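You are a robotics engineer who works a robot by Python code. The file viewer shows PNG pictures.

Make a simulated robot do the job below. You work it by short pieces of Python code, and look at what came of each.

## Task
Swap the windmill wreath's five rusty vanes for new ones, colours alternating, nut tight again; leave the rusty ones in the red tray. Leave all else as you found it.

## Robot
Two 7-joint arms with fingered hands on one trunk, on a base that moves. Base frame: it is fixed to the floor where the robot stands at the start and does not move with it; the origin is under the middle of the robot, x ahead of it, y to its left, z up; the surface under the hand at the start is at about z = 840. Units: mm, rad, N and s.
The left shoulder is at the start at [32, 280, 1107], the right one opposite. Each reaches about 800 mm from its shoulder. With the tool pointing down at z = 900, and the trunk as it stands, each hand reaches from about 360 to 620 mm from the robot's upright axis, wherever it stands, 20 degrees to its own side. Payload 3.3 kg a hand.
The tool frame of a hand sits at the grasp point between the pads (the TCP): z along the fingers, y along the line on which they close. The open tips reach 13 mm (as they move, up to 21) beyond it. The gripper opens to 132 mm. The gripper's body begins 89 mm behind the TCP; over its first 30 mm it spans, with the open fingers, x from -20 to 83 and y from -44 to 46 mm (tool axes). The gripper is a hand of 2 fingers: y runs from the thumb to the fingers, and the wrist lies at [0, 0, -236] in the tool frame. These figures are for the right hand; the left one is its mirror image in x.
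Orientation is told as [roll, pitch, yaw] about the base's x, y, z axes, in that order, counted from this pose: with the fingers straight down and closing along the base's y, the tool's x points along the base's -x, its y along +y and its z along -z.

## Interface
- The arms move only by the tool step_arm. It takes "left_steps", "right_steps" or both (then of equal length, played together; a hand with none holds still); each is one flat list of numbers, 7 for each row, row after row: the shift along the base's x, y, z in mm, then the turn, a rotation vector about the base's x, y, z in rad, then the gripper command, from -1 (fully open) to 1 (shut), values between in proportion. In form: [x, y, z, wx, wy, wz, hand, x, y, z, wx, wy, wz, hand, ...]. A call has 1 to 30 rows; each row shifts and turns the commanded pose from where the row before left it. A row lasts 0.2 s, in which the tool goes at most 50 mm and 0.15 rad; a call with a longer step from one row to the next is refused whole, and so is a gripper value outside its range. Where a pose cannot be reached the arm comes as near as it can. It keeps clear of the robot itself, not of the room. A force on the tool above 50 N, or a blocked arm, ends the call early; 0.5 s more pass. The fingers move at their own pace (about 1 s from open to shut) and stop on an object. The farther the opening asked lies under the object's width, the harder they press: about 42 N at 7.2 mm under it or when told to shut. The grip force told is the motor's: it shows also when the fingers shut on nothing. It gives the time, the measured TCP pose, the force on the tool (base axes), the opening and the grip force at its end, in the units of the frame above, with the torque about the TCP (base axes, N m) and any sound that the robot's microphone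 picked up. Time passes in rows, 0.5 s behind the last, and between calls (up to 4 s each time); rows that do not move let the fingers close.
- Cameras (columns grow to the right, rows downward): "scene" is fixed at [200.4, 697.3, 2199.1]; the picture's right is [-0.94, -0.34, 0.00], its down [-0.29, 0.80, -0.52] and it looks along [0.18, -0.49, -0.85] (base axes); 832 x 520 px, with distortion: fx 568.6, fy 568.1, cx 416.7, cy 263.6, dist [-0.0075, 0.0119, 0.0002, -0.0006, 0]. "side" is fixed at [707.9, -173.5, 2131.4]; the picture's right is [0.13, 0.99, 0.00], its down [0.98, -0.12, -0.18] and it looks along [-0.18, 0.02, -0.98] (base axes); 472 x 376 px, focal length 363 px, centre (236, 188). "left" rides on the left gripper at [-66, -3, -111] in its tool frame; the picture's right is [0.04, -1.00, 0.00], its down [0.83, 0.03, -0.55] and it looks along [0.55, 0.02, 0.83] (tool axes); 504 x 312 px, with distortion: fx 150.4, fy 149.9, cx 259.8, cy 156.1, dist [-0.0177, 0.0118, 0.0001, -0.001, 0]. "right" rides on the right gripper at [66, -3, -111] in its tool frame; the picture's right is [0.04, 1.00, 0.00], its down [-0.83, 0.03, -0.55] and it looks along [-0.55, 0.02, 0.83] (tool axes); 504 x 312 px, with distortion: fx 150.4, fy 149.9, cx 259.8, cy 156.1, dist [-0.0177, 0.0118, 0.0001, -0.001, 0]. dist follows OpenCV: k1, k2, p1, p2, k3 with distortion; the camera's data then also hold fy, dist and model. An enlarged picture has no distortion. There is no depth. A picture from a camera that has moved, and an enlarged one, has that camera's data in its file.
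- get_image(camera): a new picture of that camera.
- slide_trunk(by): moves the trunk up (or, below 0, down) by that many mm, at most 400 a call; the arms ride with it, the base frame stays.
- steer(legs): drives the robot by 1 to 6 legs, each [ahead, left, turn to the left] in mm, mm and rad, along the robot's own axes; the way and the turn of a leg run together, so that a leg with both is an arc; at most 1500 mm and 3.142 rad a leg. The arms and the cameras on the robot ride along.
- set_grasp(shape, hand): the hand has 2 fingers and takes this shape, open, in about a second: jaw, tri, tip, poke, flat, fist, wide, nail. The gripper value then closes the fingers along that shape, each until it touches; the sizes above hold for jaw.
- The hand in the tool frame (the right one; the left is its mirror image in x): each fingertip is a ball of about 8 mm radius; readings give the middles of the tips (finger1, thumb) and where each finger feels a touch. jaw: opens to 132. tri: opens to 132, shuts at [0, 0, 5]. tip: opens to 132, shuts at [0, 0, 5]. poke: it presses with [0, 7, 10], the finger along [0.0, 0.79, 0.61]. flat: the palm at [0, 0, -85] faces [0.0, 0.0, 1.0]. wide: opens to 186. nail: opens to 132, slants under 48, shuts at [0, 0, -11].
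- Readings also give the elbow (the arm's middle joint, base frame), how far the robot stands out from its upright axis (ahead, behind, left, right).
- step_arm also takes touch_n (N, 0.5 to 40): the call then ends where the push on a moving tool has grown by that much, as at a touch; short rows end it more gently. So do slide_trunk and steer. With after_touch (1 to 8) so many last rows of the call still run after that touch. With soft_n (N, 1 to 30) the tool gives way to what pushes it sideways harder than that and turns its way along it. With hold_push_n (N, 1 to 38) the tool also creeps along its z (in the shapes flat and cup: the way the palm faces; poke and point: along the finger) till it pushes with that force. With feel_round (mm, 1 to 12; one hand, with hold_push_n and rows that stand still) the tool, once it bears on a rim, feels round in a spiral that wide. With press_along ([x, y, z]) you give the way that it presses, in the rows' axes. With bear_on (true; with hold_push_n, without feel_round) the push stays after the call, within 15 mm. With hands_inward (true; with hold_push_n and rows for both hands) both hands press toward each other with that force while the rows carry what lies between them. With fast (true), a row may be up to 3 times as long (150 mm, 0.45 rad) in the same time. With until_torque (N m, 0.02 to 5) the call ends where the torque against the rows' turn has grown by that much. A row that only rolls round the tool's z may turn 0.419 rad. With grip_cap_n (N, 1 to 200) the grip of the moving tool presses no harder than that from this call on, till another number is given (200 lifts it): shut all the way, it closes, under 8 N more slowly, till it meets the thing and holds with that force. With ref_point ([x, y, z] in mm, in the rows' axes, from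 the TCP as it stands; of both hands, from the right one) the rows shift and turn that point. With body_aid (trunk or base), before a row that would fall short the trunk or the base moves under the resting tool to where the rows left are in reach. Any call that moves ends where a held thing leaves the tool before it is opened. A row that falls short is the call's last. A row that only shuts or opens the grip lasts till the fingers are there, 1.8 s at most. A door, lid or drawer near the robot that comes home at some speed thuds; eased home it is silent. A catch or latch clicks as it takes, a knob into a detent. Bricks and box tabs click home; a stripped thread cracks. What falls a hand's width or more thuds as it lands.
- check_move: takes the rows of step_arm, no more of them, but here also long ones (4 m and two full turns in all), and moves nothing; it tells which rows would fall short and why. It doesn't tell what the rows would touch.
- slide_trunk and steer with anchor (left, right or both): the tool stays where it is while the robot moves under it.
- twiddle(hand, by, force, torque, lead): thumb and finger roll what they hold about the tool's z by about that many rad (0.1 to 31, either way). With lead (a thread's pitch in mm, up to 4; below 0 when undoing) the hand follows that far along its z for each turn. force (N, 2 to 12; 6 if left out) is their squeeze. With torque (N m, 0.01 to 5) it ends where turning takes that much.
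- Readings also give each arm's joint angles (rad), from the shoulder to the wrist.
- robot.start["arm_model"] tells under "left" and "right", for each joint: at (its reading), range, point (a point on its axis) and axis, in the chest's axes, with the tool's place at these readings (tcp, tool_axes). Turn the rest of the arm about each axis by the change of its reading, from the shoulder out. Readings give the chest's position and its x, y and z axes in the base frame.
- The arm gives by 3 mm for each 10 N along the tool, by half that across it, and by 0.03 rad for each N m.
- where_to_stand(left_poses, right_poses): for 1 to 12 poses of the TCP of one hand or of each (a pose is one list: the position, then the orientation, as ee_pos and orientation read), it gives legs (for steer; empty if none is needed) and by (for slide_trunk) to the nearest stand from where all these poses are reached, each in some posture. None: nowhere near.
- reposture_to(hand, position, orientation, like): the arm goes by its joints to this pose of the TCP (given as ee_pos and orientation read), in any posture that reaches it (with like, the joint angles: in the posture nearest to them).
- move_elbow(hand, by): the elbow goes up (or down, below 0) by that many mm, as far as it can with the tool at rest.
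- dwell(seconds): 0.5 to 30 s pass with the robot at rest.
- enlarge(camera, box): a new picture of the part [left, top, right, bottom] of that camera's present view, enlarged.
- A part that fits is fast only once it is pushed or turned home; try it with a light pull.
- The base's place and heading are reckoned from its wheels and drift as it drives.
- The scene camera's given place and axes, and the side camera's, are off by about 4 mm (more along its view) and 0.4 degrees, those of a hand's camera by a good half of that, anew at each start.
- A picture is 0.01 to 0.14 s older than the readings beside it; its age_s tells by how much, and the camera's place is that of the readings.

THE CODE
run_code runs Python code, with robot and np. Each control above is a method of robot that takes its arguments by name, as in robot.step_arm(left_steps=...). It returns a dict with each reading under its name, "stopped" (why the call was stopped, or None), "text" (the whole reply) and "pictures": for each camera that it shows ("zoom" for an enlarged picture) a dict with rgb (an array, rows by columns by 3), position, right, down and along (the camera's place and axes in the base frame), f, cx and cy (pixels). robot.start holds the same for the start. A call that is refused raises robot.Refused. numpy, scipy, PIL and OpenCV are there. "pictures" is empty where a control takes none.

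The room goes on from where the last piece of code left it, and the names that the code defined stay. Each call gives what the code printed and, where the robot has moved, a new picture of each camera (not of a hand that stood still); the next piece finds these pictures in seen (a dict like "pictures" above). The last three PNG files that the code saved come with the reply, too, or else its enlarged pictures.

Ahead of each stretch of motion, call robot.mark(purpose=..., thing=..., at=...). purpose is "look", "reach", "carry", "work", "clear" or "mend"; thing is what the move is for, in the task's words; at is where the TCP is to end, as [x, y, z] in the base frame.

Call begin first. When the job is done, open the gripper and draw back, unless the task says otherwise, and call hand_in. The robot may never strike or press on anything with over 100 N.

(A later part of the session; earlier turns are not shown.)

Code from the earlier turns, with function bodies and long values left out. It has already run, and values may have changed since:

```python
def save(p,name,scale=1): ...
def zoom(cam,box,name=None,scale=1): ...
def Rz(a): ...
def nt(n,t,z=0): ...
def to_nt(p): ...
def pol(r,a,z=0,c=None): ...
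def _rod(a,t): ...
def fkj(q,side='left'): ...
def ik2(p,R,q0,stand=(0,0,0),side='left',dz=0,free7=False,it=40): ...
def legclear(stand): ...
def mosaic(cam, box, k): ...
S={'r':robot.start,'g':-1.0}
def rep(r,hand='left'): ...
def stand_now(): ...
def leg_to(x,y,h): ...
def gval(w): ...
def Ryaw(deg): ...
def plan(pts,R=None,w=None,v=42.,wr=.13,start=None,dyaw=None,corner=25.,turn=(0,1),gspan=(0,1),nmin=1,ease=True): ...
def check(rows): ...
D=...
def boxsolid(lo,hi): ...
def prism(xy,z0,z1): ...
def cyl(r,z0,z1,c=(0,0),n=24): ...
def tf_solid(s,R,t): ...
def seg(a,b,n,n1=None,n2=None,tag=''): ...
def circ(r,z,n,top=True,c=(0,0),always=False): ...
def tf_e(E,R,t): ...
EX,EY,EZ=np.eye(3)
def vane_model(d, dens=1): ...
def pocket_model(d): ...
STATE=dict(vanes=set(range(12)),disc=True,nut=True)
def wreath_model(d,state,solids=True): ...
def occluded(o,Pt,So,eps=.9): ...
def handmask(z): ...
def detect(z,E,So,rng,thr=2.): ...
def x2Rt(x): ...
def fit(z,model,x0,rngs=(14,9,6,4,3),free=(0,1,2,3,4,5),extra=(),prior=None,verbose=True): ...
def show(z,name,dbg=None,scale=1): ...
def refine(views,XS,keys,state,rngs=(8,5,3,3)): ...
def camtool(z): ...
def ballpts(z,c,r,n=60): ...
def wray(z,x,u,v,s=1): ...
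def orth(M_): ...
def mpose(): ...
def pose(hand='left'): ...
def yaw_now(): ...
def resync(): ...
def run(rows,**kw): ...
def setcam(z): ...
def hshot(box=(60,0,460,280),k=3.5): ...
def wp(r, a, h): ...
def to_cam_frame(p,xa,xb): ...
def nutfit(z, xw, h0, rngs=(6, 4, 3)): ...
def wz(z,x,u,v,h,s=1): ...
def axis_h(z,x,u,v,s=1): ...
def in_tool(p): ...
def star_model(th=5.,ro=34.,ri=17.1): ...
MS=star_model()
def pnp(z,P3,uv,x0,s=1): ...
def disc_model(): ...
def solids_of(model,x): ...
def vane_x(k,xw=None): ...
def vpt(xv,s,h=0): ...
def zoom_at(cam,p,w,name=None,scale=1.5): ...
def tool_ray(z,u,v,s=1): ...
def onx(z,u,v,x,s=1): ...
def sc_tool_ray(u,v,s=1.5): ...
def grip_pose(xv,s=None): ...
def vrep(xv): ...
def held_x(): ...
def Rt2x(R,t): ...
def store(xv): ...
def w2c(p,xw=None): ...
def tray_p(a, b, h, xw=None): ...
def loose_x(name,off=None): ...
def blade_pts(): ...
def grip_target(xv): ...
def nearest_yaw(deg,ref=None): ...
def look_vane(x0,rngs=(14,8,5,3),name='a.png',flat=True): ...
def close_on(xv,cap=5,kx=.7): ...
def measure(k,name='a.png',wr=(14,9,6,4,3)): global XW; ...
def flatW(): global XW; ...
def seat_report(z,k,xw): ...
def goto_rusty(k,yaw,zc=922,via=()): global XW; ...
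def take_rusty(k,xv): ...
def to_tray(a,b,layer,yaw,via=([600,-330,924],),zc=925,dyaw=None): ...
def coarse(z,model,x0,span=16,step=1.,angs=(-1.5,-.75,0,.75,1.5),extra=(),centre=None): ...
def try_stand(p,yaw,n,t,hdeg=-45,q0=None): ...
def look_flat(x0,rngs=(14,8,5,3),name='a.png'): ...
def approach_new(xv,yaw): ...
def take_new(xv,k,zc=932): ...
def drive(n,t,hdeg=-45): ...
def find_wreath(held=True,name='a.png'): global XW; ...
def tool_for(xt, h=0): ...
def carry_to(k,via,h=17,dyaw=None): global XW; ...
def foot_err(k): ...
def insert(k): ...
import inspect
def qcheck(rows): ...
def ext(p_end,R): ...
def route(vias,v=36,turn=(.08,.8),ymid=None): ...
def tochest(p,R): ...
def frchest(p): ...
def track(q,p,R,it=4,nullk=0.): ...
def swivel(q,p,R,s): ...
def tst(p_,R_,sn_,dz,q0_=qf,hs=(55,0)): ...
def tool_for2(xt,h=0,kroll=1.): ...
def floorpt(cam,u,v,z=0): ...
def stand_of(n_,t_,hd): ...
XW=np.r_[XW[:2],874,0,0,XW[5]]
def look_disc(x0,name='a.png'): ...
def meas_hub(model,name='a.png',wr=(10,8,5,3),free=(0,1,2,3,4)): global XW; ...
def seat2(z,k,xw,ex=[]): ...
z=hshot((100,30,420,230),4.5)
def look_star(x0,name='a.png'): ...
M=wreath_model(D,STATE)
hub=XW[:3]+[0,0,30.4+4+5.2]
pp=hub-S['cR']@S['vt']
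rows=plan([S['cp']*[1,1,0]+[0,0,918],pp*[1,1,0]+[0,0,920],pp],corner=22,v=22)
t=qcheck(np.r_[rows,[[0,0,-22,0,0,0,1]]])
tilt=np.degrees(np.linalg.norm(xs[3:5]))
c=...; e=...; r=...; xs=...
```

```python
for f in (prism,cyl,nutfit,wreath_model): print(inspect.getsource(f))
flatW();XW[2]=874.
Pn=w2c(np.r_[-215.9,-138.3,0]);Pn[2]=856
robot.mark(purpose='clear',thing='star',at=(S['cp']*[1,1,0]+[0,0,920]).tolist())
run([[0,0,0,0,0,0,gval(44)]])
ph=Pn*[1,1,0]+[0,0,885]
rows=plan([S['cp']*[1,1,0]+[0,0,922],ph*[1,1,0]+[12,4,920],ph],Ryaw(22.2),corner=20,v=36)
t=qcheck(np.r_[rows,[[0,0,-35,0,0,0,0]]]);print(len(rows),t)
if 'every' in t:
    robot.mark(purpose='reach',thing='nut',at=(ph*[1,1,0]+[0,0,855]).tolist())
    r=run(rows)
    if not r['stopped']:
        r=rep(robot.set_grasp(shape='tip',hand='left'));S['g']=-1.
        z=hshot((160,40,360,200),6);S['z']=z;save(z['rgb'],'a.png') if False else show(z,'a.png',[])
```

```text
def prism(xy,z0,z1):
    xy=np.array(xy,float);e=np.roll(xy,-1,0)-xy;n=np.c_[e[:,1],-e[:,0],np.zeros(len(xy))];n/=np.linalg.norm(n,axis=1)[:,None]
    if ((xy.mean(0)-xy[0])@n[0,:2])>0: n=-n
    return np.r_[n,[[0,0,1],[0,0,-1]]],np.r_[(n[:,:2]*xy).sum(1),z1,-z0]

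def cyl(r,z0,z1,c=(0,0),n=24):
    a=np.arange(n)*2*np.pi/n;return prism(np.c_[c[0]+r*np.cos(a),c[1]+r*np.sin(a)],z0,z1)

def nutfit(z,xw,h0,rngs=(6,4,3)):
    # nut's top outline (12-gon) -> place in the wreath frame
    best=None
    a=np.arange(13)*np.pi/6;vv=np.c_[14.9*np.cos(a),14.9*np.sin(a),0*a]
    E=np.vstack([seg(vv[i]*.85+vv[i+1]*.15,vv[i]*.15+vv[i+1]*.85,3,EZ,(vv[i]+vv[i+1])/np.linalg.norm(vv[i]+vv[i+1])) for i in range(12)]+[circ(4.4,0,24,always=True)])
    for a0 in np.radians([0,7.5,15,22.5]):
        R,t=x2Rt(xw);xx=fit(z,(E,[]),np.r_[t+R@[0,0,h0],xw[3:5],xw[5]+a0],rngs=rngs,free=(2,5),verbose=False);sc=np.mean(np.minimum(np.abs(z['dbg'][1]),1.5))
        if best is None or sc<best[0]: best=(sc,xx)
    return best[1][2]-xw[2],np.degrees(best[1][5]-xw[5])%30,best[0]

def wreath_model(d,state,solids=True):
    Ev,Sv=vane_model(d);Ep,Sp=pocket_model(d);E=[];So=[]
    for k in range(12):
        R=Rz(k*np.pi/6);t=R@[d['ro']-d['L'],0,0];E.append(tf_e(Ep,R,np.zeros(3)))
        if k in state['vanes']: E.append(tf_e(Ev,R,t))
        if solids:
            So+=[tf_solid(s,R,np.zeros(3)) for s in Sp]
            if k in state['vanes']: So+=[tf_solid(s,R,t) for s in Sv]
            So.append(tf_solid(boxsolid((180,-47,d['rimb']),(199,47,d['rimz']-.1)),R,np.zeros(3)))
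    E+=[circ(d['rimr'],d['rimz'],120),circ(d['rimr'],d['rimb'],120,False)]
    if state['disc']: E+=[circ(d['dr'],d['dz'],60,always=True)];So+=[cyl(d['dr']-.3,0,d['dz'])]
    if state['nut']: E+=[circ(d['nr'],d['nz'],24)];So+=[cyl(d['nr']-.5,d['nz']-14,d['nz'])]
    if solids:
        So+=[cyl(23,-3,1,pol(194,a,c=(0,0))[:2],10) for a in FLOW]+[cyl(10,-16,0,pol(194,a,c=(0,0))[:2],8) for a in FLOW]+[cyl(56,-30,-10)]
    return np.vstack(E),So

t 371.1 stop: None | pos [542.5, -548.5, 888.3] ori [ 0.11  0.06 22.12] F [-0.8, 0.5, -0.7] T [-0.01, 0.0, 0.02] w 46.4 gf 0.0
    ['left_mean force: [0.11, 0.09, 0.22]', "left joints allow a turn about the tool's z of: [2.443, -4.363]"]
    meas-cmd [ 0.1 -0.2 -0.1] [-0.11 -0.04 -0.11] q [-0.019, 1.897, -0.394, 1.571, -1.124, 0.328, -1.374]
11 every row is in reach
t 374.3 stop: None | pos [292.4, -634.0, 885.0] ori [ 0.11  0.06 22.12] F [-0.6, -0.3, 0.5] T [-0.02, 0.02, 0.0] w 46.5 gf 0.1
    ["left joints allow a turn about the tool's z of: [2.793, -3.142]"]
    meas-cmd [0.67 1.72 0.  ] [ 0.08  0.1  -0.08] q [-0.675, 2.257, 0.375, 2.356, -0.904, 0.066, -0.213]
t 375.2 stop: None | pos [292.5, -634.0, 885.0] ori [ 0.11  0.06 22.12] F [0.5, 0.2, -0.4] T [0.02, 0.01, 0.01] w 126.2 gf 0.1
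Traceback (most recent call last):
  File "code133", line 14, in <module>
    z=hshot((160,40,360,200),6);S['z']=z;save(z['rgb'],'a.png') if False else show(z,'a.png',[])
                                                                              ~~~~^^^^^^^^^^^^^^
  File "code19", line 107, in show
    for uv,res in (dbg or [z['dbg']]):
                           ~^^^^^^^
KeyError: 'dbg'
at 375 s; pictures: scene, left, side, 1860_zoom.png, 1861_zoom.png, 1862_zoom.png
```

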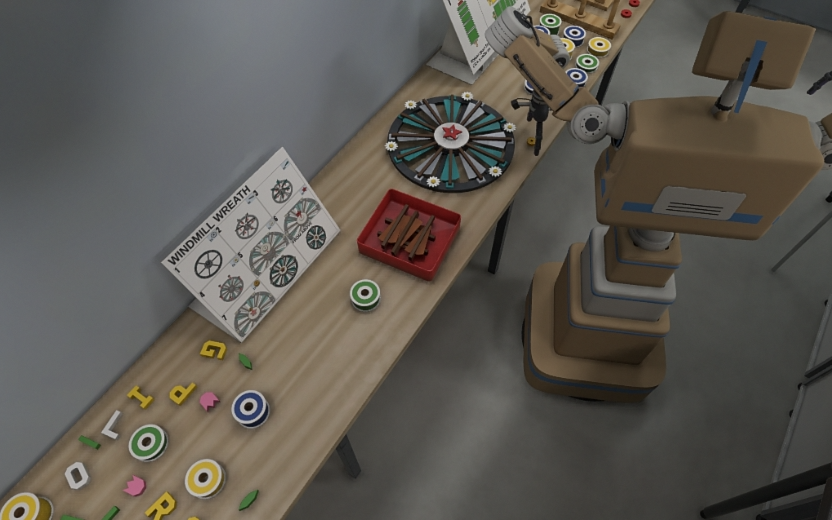

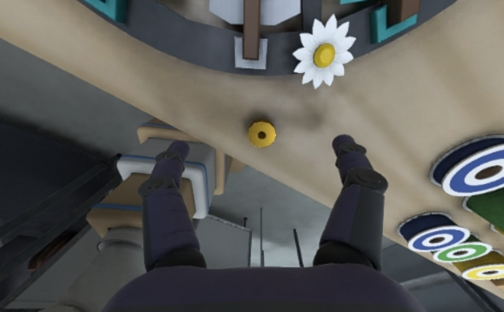

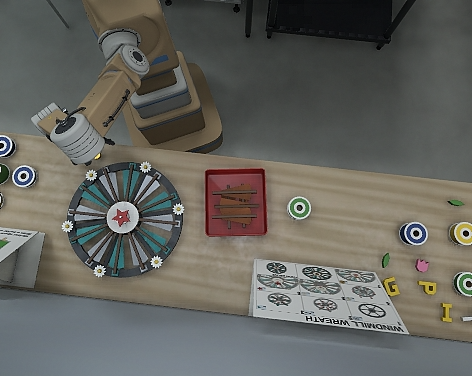

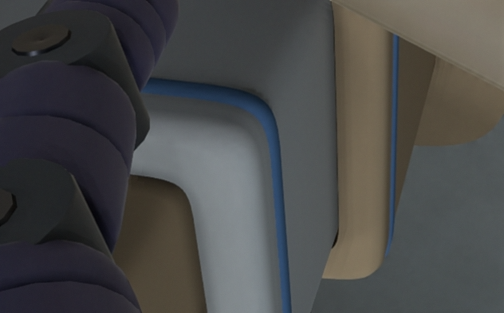

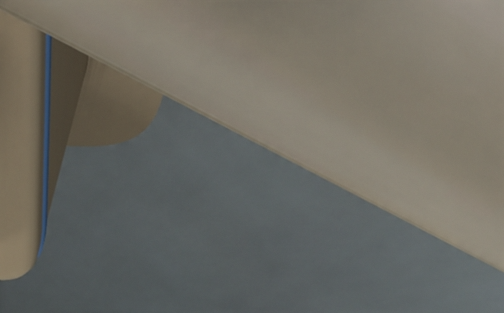

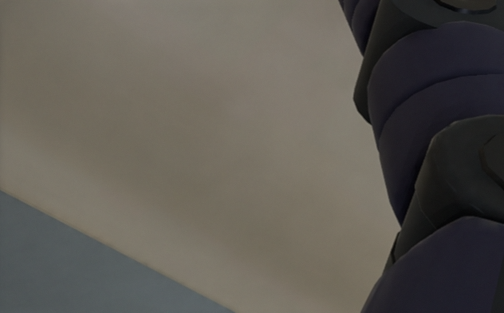

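```python
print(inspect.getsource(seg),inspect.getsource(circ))
def nut_model(r=14.9,h=15.,rh=4.4):
    a=np.arange(13)*np.pi/6;vv=np.c_[r*np.cos(a),r*np.sin(a),0*a];E=[]
    for i in range(12):
        n=(vv[i]+vv[i+1])/np.linalg.norm(vv[i]+vv[i+1]);A=vv[i]*.85+vv[i+1]*.15;B=vv[i]*.15+vv[i+1]*.85
        E+=[seg(A,B,4,EZ,n),seg(A-[0,0,h],B-[0,0,h],4,-EZ,n)]
    return np.vstack(E+[circ(rh,0,24,always=True)]),[prism(vv[:12,:2]*.97,-h+.3,-.3)]
MN=nut_model()
def fit_nut(z,x0,free=(0,1,2,5),angs=(0,7.5,15,22.5),rngs=(16,10,6,4)):
    best=None
    for a0 in np.radians(angs):
        x=fit(z,MN,np.r_[x0[:5],x0[5]+a0],rngs=rngs,free=free,verbose=False);sc=np.mean(np.minimum(np.abs(z['dbg'][1]),2))
        if best is None or sc<best[0]: best=(sc,x)
    return fit(z,MN,best[1],rngs=(4,3),free=free)
xn=fit_nut(z,np.r_[Pn,0,0,0]);print(in_tool(xn[:3]));show(z,'a.png')
```

```text
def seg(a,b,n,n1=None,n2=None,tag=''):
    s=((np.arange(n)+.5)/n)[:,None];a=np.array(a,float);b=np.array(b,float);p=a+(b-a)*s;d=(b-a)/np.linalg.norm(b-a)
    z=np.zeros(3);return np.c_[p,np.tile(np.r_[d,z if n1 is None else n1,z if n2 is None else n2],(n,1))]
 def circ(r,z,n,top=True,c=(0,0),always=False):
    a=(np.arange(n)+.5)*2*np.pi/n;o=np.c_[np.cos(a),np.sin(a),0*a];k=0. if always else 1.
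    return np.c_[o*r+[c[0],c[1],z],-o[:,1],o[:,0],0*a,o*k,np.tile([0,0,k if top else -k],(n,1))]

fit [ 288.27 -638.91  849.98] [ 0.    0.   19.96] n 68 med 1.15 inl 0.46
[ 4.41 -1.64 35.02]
at 375 s; pictures: a.png
```

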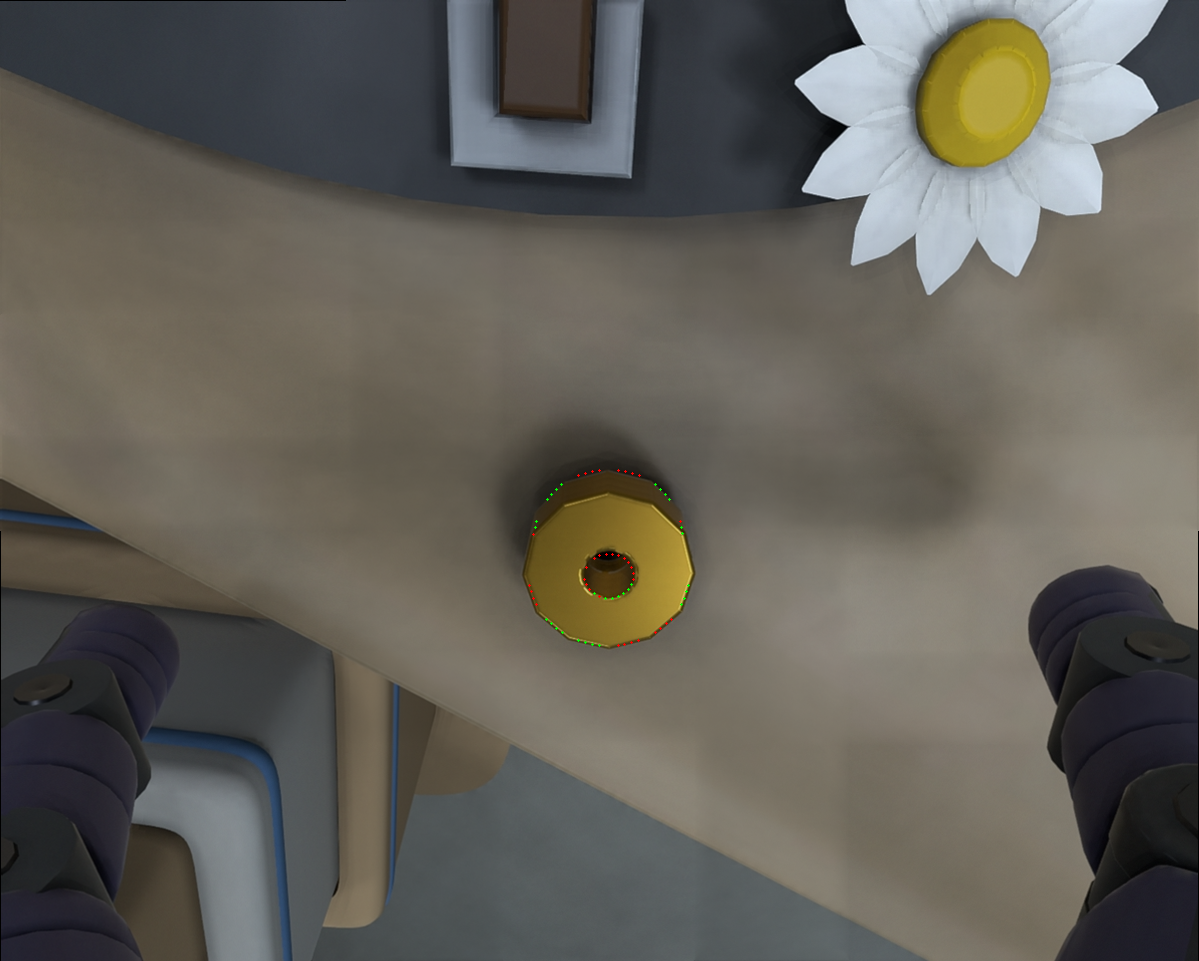

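```python
res=[]
for r_ in (14.4,14.7,15.0,15.3):
  for h_ in (14,15,16):
    MN=nut_model(r_,h_,4.6);MN=(MN[0][:-24],MN[1])
    x=fit(z,MN,np.r_[291.5,-636.5,856,0,0,np.radians(21)],rngs=(10,6,4,3),free=(0,1,5),verbose=False);res.append((np.mean(np.minimum(np.abs(z['dbg'][1]),2)).round(2),r_,h_,x[:2].round(2),np.degrees(x[5]).round(1)))
for q_ in sorted(res,key=lambda a:a[0])[:5]: print(q_)
b=min(res,key=lambda a:a[0]);MN=nut_model(b[1],b[2]);MN=(MN[0][:-24],MN[1])
xn=fit(z,MN,np.r_[b[3],856,0,0,np.radians(b[4])],rngs=(4,3),free=(0,1,5));print(in_tool(xn[:3]));show(z,'a.png')
```

```text
(np.float64(0.71), 14.4, 16, array([ 290.7 , -637.43]), np.float64(20.3))
(np.float64(0.71), 15.3, 16, array([ 291.95, -636.92]), np.float64(21.3))
(np.float64(0.75), 14.7, 15, array([ 291.43, -637.35]), np.float64(21.9))
(np.float64(0.76), 15.0, 14, array([ 291.34, -637.61]), np.float64(20.5))
(np.float64(0.78), 14.7, 16, array([ 291.4 , -637.38]), np.float64(21.0))
fit [ 290.69 -637.42  856.  ] [ 0.    0.   20.17] n 42 med 0.58 inl 0.79
[ 1.61 -1.18 29.  ]
at 375 s; pictures: a.png
```

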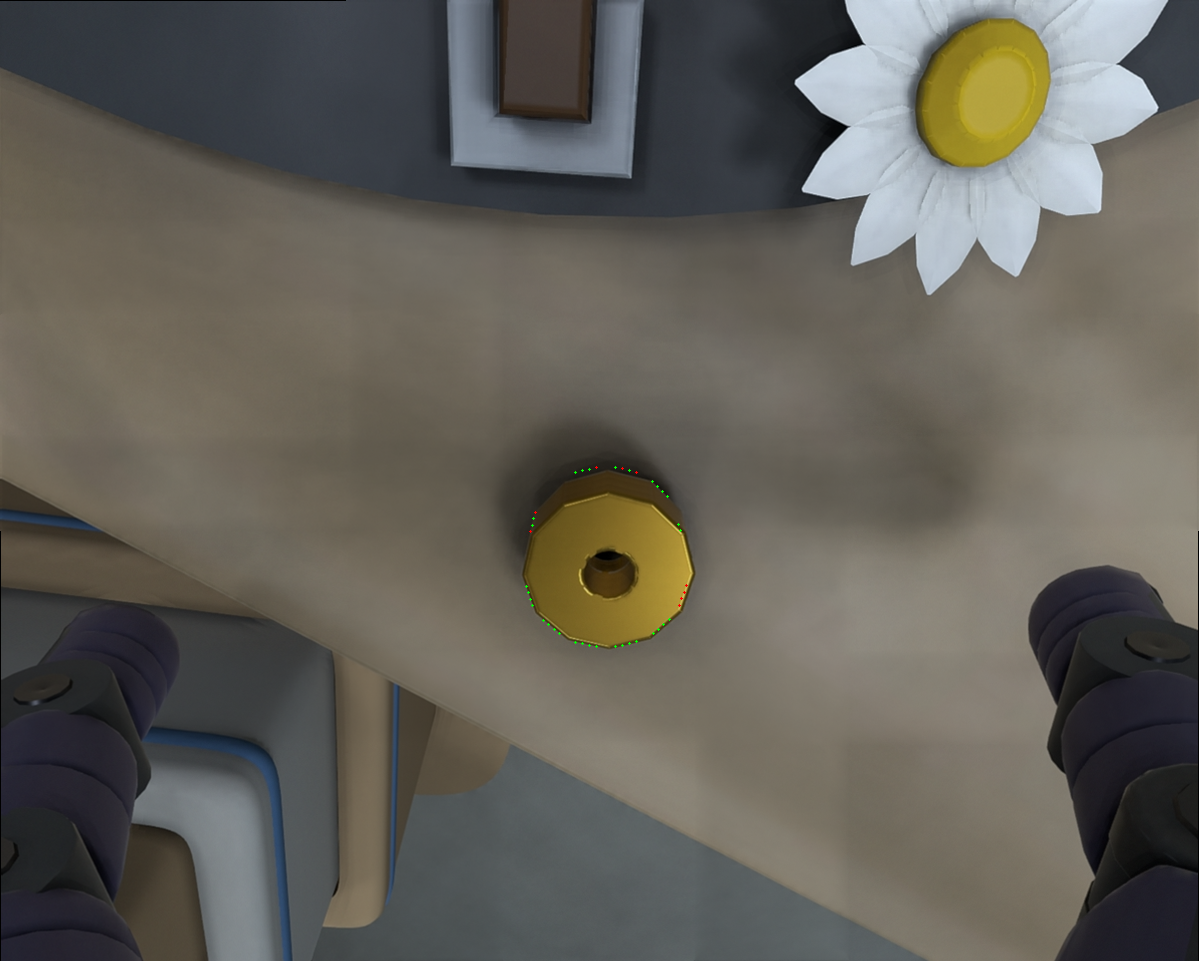

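```python
import cv2
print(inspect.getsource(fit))
def goldz(z):
    im=cv2.GaussianBlur(np.asarray(z['rgb']).astype(np.uint8),(0,0),.8);h=cv2.cvtColor(im,cv2.COLOR_RGB2HSV)
    m=((h[...,0]>11)&(h[...,0]<33)&(h[...,1]>120)).astype(np.uint8)*255
    m=cv2.morphologyEx(m,cv2.MORPH_CLOSE,np.ones((9,9),np.uint8));m=cv2.morphologyEx(m,cv2.MORPH_OPEN,np.ones((5,5),np.uint8))
    z2={k:v for k,v in z.items() if k in ('position','right','down','along','f','cx','cy','tcp','R','tips','rep')};z2['rgb']=np.dstack([cv2.GaussianBlur(m,(0,0),1.)]*3);return z2
z2=goldz(z);res=[]
for r_ in (14.6,14.8,15.0,15.2):
  for h_ in (14,14.5,15,15.5):
    MN=nut_model(r_,h_,4.6);MN=(MN[0][:-24],MN[1])
    x=fit(z2,MN,np.r_[291.5,-636.5,856,0,0,np.radians(21)],rngs=(10,6,4,3),free=(0,1,5),verbose=False);res.append((np.mean(np.minimum(np.abs(z2['dbg'][1]),2)).round(2),r_,h_,x[:2].round(2),np.degrees(x[5]).round(1)))
for q_ in sorted(res,key=lambda a:a[0])[:5]: print(q_)
b=min(res,key=lambda a:a[0]);MN=nut_model(b[1],b[2]);MN=(MN[0][:-24],MN[1])
xn=fit(z2,MN,np.r_[b[3],856,0,0,np.radians(b[4])],rngs=(4,3),free=(0,1,5));print(in_tool(xn[:3]));show(z,'a.png',[z2['dbg']]);show(z2,'b.png')
```

```text
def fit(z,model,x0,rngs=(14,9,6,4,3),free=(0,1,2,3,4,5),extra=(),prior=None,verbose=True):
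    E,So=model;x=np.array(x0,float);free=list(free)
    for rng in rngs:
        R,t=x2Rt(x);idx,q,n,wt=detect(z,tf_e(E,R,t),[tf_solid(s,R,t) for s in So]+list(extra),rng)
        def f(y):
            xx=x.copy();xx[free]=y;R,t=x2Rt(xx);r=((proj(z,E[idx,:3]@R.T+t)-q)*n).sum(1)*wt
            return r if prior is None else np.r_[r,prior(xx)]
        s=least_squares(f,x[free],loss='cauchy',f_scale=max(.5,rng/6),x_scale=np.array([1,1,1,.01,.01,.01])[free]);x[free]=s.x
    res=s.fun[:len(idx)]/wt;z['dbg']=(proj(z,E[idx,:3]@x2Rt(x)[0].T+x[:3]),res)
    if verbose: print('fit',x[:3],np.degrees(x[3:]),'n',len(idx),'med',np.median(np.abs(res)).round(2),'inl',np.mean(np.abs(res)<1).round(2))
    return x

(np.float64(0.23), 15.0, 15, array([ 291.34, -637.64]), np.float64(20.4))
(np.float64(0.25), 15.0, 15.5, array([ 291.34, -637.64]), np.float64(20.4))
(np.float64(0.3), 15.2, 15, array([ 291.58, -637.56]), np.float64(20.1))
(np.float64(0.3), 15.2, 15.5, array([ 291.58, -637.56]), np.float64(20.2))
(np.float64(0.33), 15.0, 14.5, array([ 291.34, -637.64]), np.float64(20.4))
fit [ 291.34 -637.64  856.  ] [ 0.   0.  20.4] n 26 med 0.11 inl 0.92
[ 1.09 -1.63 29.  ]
at 375 s; pictures: a.png, b.png
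```

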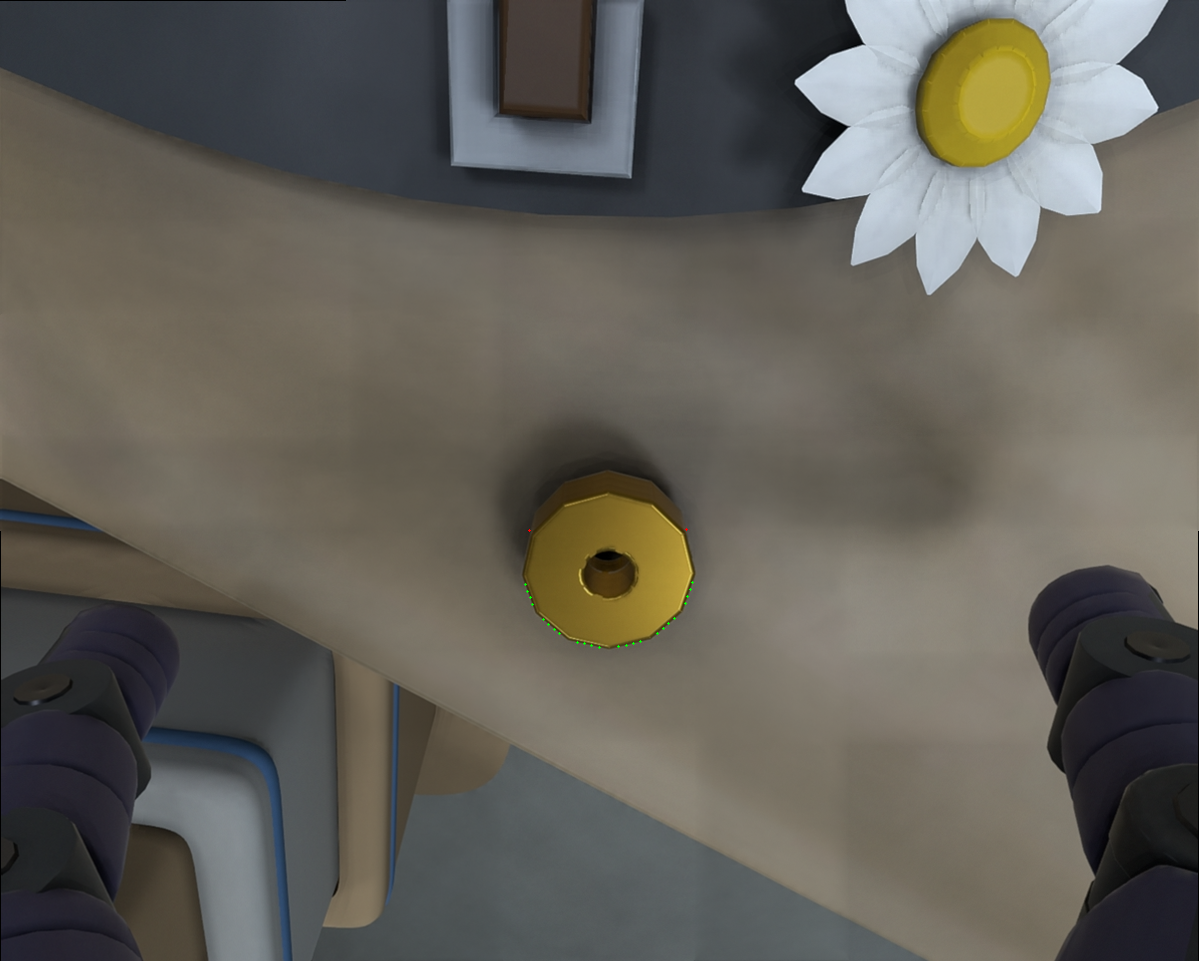

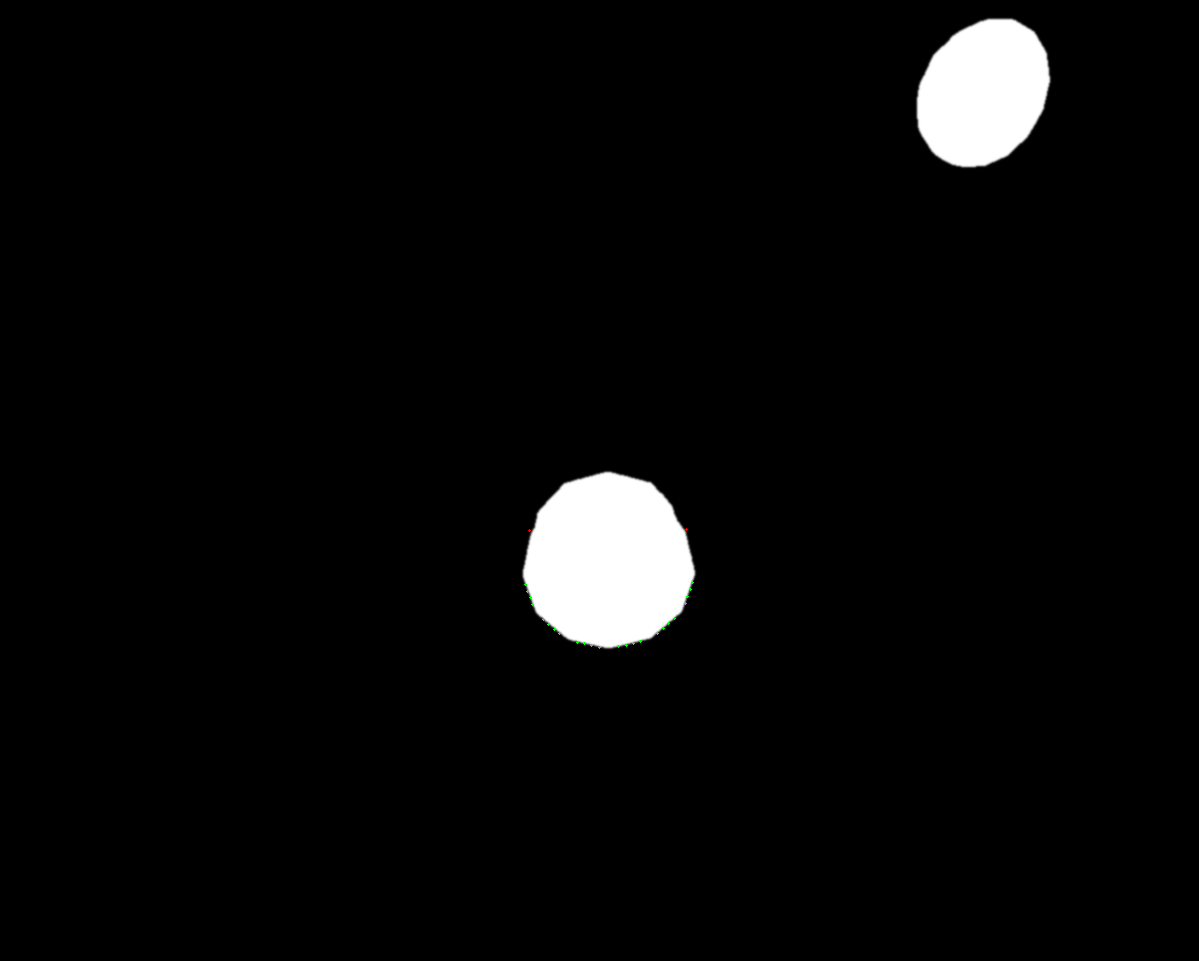

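```python
res=[]
for h_ in (8,9,10,11,12,13):
    MNt=nut_model(15,h_,4.6);MNt=(MNt[0][:-24],MNt[1])
    x=fit(z2,MNt,xn,rngs=(10,6,4),free=(0,1,5),verbose=False);print(h_,len(z2['dbg'][1]),np.mean(np.minimum(np.abs(z2['dbg'][1]),2)).round(2),x[:2])
R=Ryaw(35.4);tgt=xn[:3]-R@np.array([0,-.6,-1.5])
rows=plan([tgt+[0,0,14],tgt],R,w=44,v=7,corner=6,turn=(0,.7),gspan=(0,.7));print(len(rows))
r=run(rows);print(r['left_fingertips'])
z=hshot((160,60,360,220),6);S['z']=z;z2=goldz(z);xn=fit(z2,MN,xn,rngs=(16,10,6,4),free=(0,1,5));print(in_tool(xn[:3]));show(z,'a.png',[z2['dbg']])
```

```text
8 48 0.75 [ 291.38 -637.63]
9 48 0.49 [ 291.37 -637.61]
10 47 0.5 [ 291.25 -637.68]
11 48 0.82 [ 291.1  -637.78]
12 47 0.95 [ 291.3  -637.66]
13 47 1.29 [ 290.75 -637.86]
6
t 376.9 stop: None | pos [291.1, -637.1, 855.6] ori [ 0.17  0.   35.35] F [-0.5, 0.0, 1.8] T [0.03, 0.04, -0.01] w 55.9 gf 2.7
    ['left_touch: [[0.1, 32.7, 14.6], -]', "left joints allow a turn about the tool's z of: [2.967, -2.967]"]
    meas-cmd [0.11 0.05 1.1 ] [ 0.14  0.1  -0.05] q [-0.813, 2.274, 0.382, 2.314, -0.848, -0.024, 0.0]
[[0.3, 32.2, 4.8], [-0.4, -38.7, 4.2]]
fit [ 290.08 -638.44  856.  ] [ 0.    0.   19.74] n 28 med 0.41 inl 0.86
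[ 1.49 -0.52 -1.5 ]
at 377 s; pictures: scene, left, side, a.png
```

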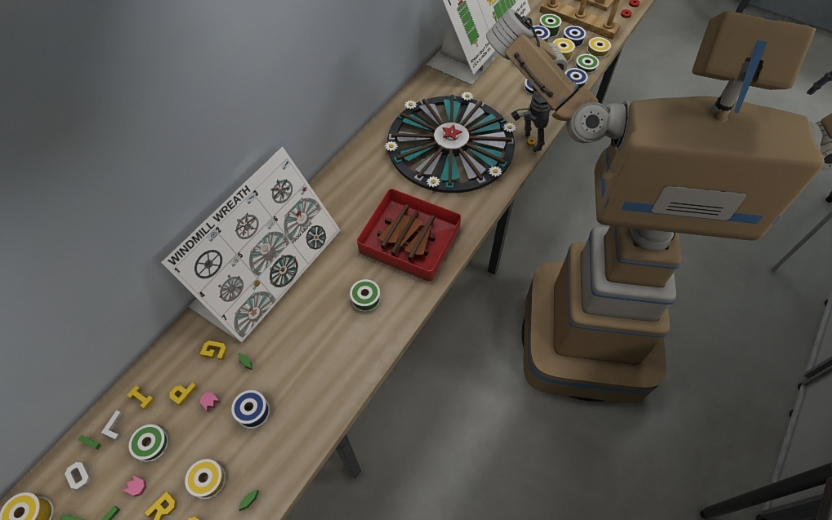

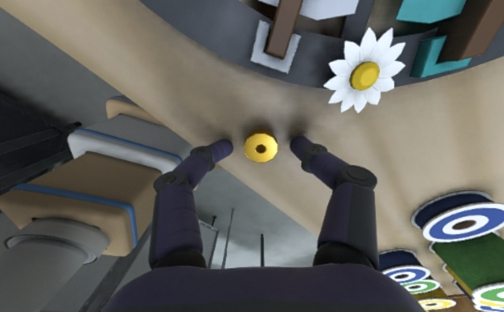

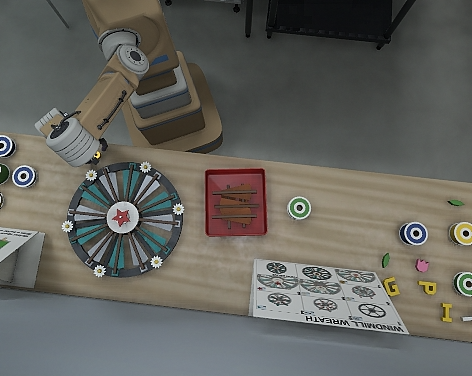

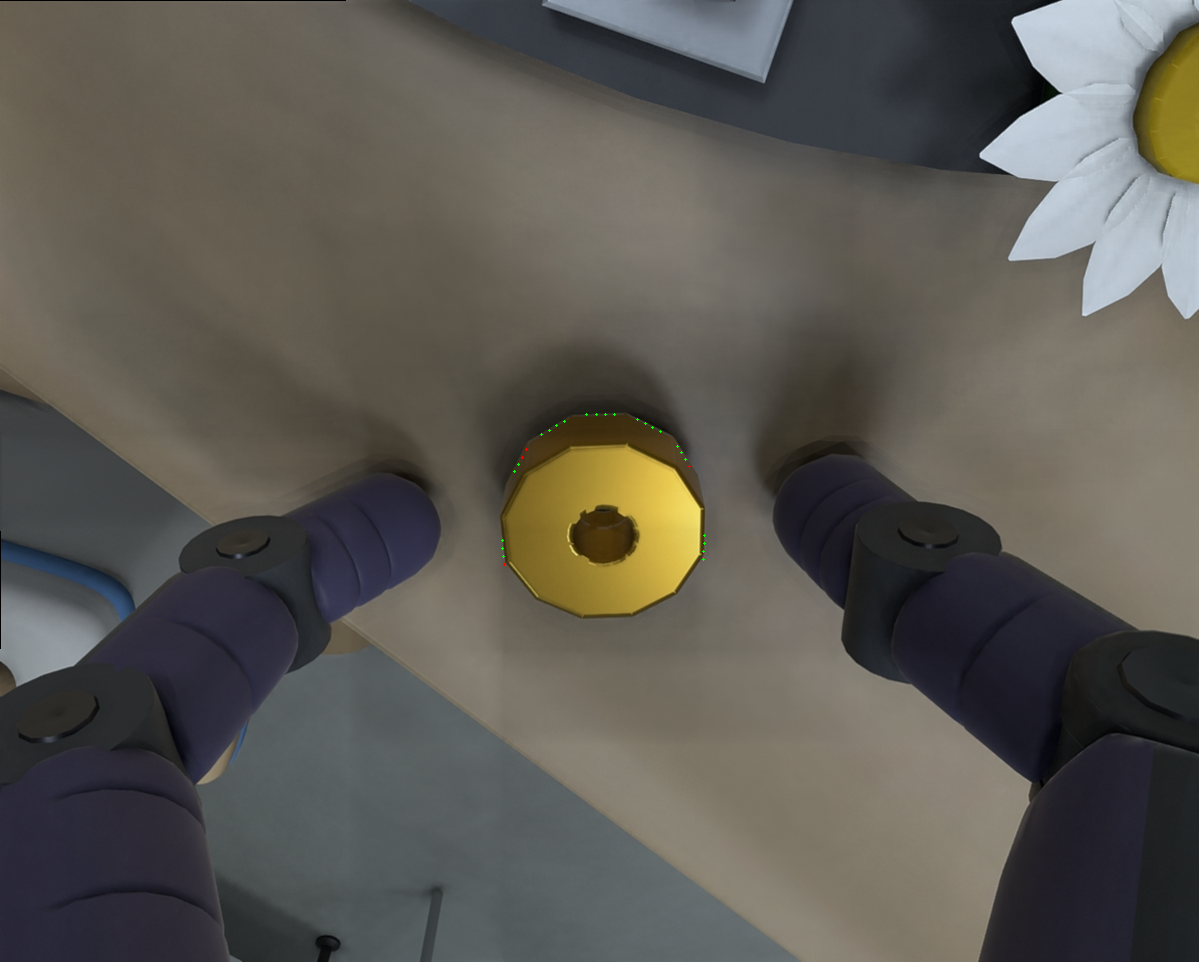

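```python
MN=nut_model(15,9.6,4.6);MN=(MN[0][:-24],MN[1])
xn=fit(z2,MN,np.r_[291.3,-637.6,855.2,0,0,np.radians(20.4)],rngs=(10,6,4),free=(0,1,2,5));print(in_tool(xn[:3]))
xn=fit(z2,MN,np.r_[xn[:2],855.0,0,0,xn[5]],rngs=(10,6,4),free=(0,1,5));print(in_tool(xn[:3]))
e=in_tool(xn[:3])-[0,-.6,0];e[2]=0;d=S['cR']@e
if np.linalg.norm(d)<3:
    r=run([[d[0],d[1],1.0,0,0,0,gval(40)],[0,0,0,0,0,0,1]],grip_cap_n=8);print(r['left_fingertips'])
    def look_nut(x0,name='a.png',free=(0,1,2,5)):
        z=hshot((180,70,340,220),6);S['zn']=z;z2=goldz(z)
        x=fit(z2,MN,x0,rngs=(12,8,6,4),free=free);show(z,name,[z2['dbg']]);store(x)
        print('nut in tool',in_tool(x[:3]),'axis in tool',np.degrees((S['cR'].T@x2Rt(x)[0][:,2])[:2]));return x
    xn=look_nut(xn)
    if 24<r['left_width']<32:
        robot.mark(purpose='carry',thing='nut',at=[XW[0],XW[1],914])
        r=run([[0,0,4,0,0,0,1],[0,0,8,0,0,0,1],[0,0,8,0,0,0,1]]);xn=look_nut(held_x())
```

```text
fit [ 291.75 -637.29  855.51] [ 0.    0.   20.75] n 47 med 0.14 inl 0.89
[-0.53 -0.55 -1.01]
fit [ 291.47 -637.46  855.  ] [ 0.    0.   20.79] n 47 med 0.49 inl 0.85
[-0.21 -0.53 -0.5 ]
t 378.5 stop: None | pos [291.3, -637.5, 855.7] ori [ 0.06  0.06 35.35] F [-0.6, 0.1, 0.6] T [-0.03, 0.04, -0.02] w 23.1 gf 7.8
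    ['left_touch: [[0.0, 10.9, 5.3], [-0.9, -16.2, 4.8]]', "left joints allow a turn about the tool's z of: [2.967, -2.967]"]
    meas-cmd [ 0.18 -0.53  0.2 ] [ 0.01  0.08 -0.05] q [-0.812, 2.274, 0.382, 2.314, -0.848, -0.024, 0.002]
[[-0.3, 16.4, 5.5], [0.1, -23.8, 6.0]]
fit [ 293.36 -639.1   856.23] [ 0.   0.  23.3] n 45 med 0.21 inl 0.84
nut in tool [-0.59 -3.03 -0.73] axis in tool [0. 0.]
at 379 s; pictures: scene, left, side, a.png
```

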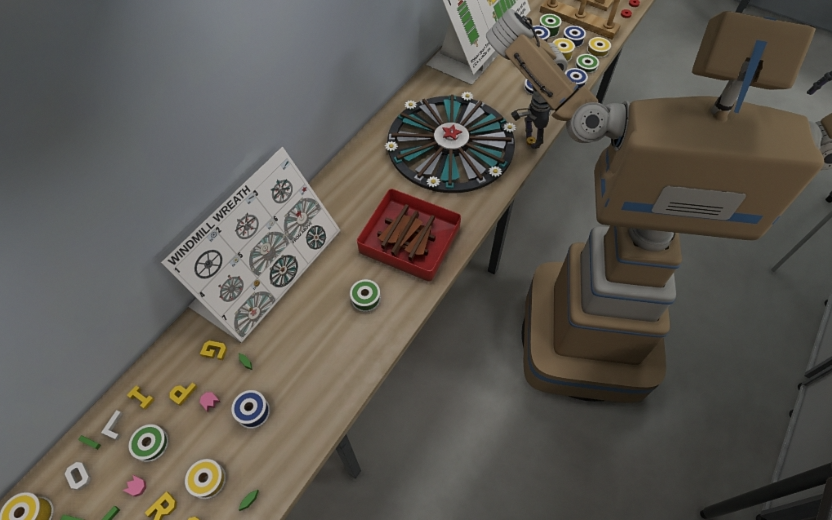

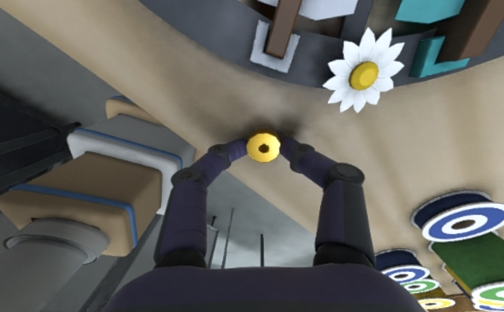

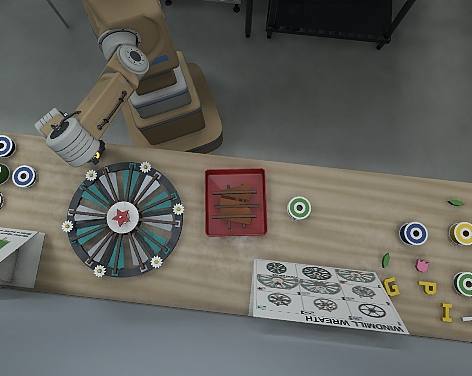

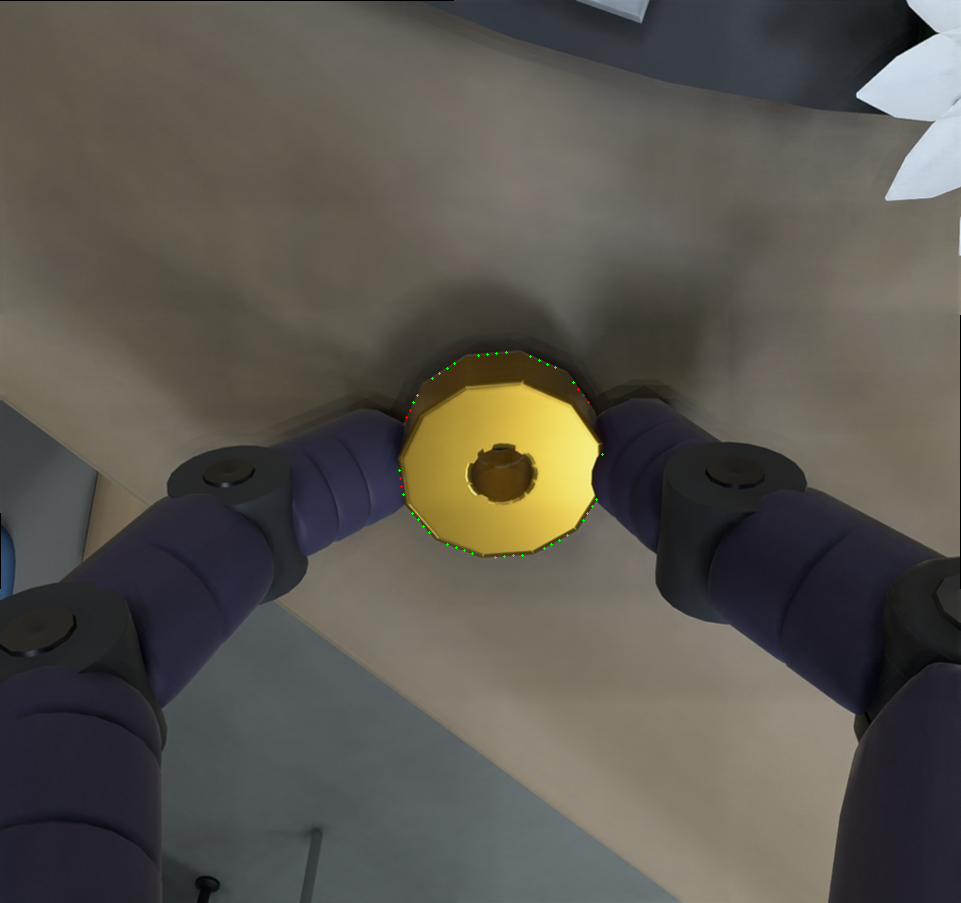

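```python
robot.mark(purpose='carry',thing='nut',at=[XW[0],XW[1],914])
r=run([[0,0,4,0,0,0,1],[0,0,9,0,0,0,1],[0,0,12,0,0,0,1]]);print(r['left_fingertips']);xn=look_nut(held_x(),free=(0,1,2,3,4,5))
```

```text
t 379.5 stop: None | pos [290.7, -635.7, 880.6] ori [ 0.06  0.06 35.35] F [0.2, 0.0, -1.5] T [0.04, -0.02, 0.02] w 22.8 gf 8.5
    ['left_touch: [[-0.3, 11.4, 5.1], [-1.1, -17.1, 5.3]]', "left joints allow a turn about the tool's z of: [2.967, -2.967]"]
    meas-cmd [-0.42  1.27  0.1 ] [ 0.01  0.08 -0.05] q [-0.7, 2.264, 0.377, 2.349, -0.894, 0.051, 0.017]
[[-0.3, 16.4, 5.5], [0.1, -23.8, 6.0]]
fit [ 293.31 -639.16  880.79] [-0.79  1.2  23.37] n 44 med 0.3 inl 0.86
nut in tool [-0.51 -3.05 -0.29] axis in tool [-1.43 -0.06]
at 380 s; pictures: scene, left, side, a.png
```

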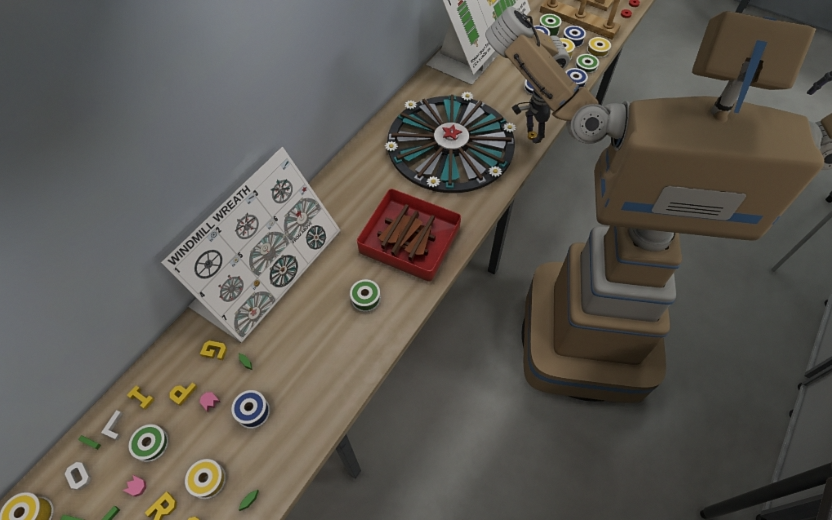

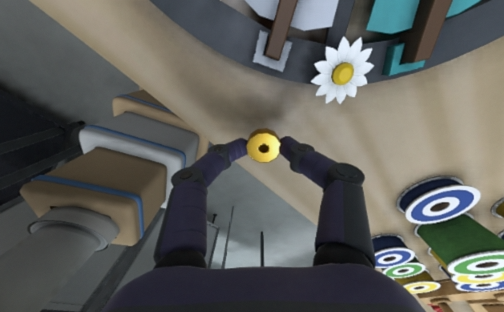

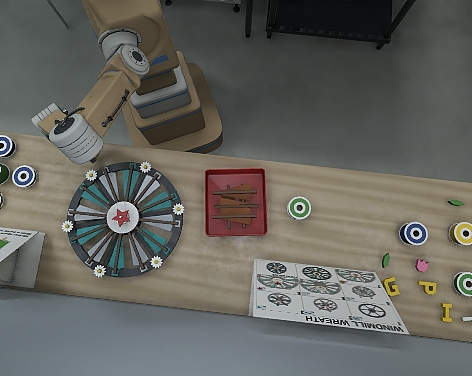

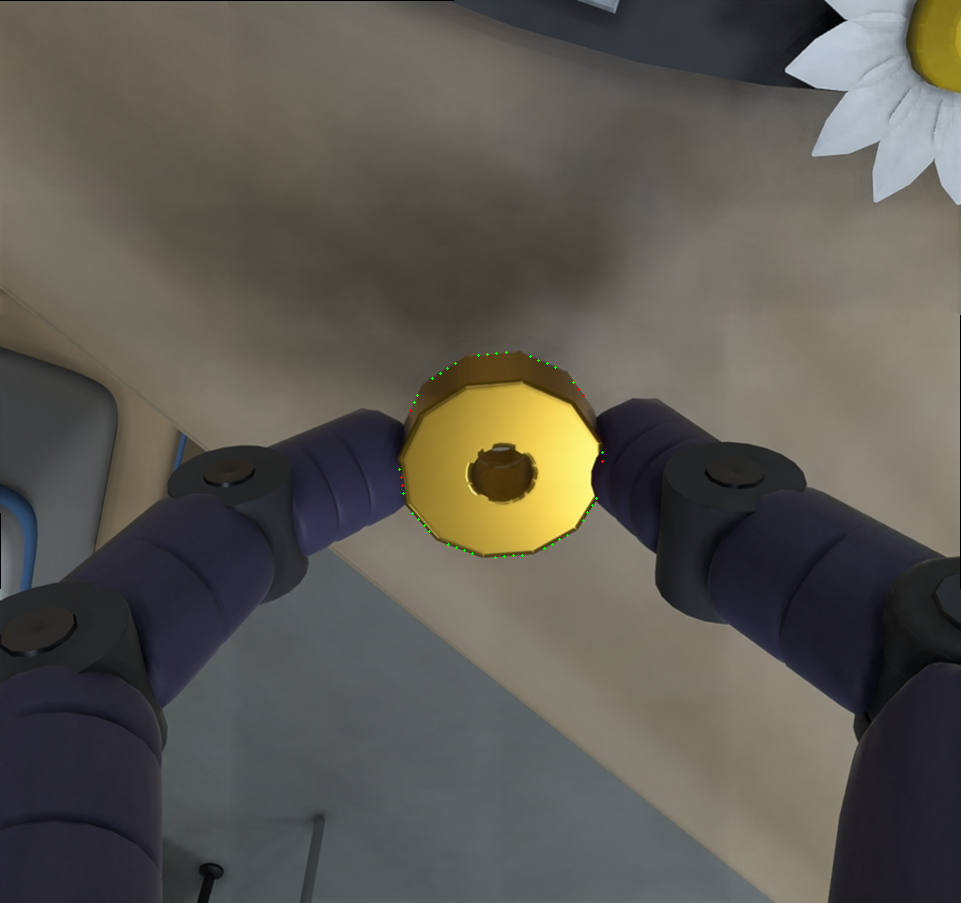

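```python
S['vR']=S['cR'].T@Rz(xn[5]);S['vt']=np.array([-.55,-3.05,-.5])
flatW();R=Ryaw(185);hub=XW[:3]+[0,0,30.4+3.5+15]
pp=hub-R@S['vt']
rows=plan([S['cp']*[1,1,0]+[0,0,930],pp*[1,1,0]+[0,0,934],pp],R,corner=22,v=24,dyaw=149.6,turn=(0,.93),wr=.145)
t=qcheck(np.r_[rows,[[0,0,-15,0,0,0,1],[0,0,0,0,0,-2.1,1],[0,0,0,0,0,-2.1,1]]]);print(len(rows),t)
def meas_nut():
    global XW
    x=look_nut(held_x(),'b.png',free=(0,1,2,3,4,5))
    z=hshot((0,0,504,280),3);S['z']=z
    XW=fit(z,M,XW,rngs=(10,8,5,3),extra=solids_of(MN,x)+[tf_solid(cyl(34,15,20.5),*x2Rt(XW))]);show(z,'a.png')
    Rw,tw=x2Rt(XW);e=Rw.T@(x[:3]-tw)
    print('nut top off the bolt (wreath axes)',e,'tilt',np.degrees((Rw.T@x2Rt(x)[0][:,2])[:2]),'tool tilt',np.degrees((Rw.T@-S['cR'][:,2])[:2]),'yaw',np.degrees(x[5]-XW[5])%30);return x,e
if 'every' in t:
    r=run(rows);xn,e=meas_nut()
```

```text
21 every row is in reach
t 385.0 stop: None | pos [535.8, -554.8, 922.0] ori [  -0.23    0.17 -174.98] F [-0.2, 0.2, -0.3] T [-0.02, -0.01, -0.04] w 22.8 gf 7.9
    ['left_touch: [[-0.6, 11.2, 4.9], [-0.1, -17.4, 4.9]]', "left joints allow a turn about the tool's z of: [5.061, -1.571]"]
    meas-cmd [ 0.88  0.28 -0.4 ] [ 0.24 -0.15  0.02] q [0.009, 1.967, -0.358, 1.616, -1.175, 0.374, 1.508]
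fit [ 534.89 -551.88  921.75] [ -1.16  -0.33 173.32] n 36 med 0.15 inl 0.78
nut in tool [ 0.24 -3.2   0.65] axis in tool [-0.23 -1.18]
fit [ 534.26 -552.16  874.86] [ -0.13   0.12 -13.74] n 755 med 0.34 inl 0.81
nut top off the bolt (wreath axes) [ 0.47  0.3  46.89] tilt [-0.68  0.89] tool tilt [-0.08 -0.16] yaw 7.0592343910033435
at 385 s; pictures: scene, left, side, b.png, a.png
```

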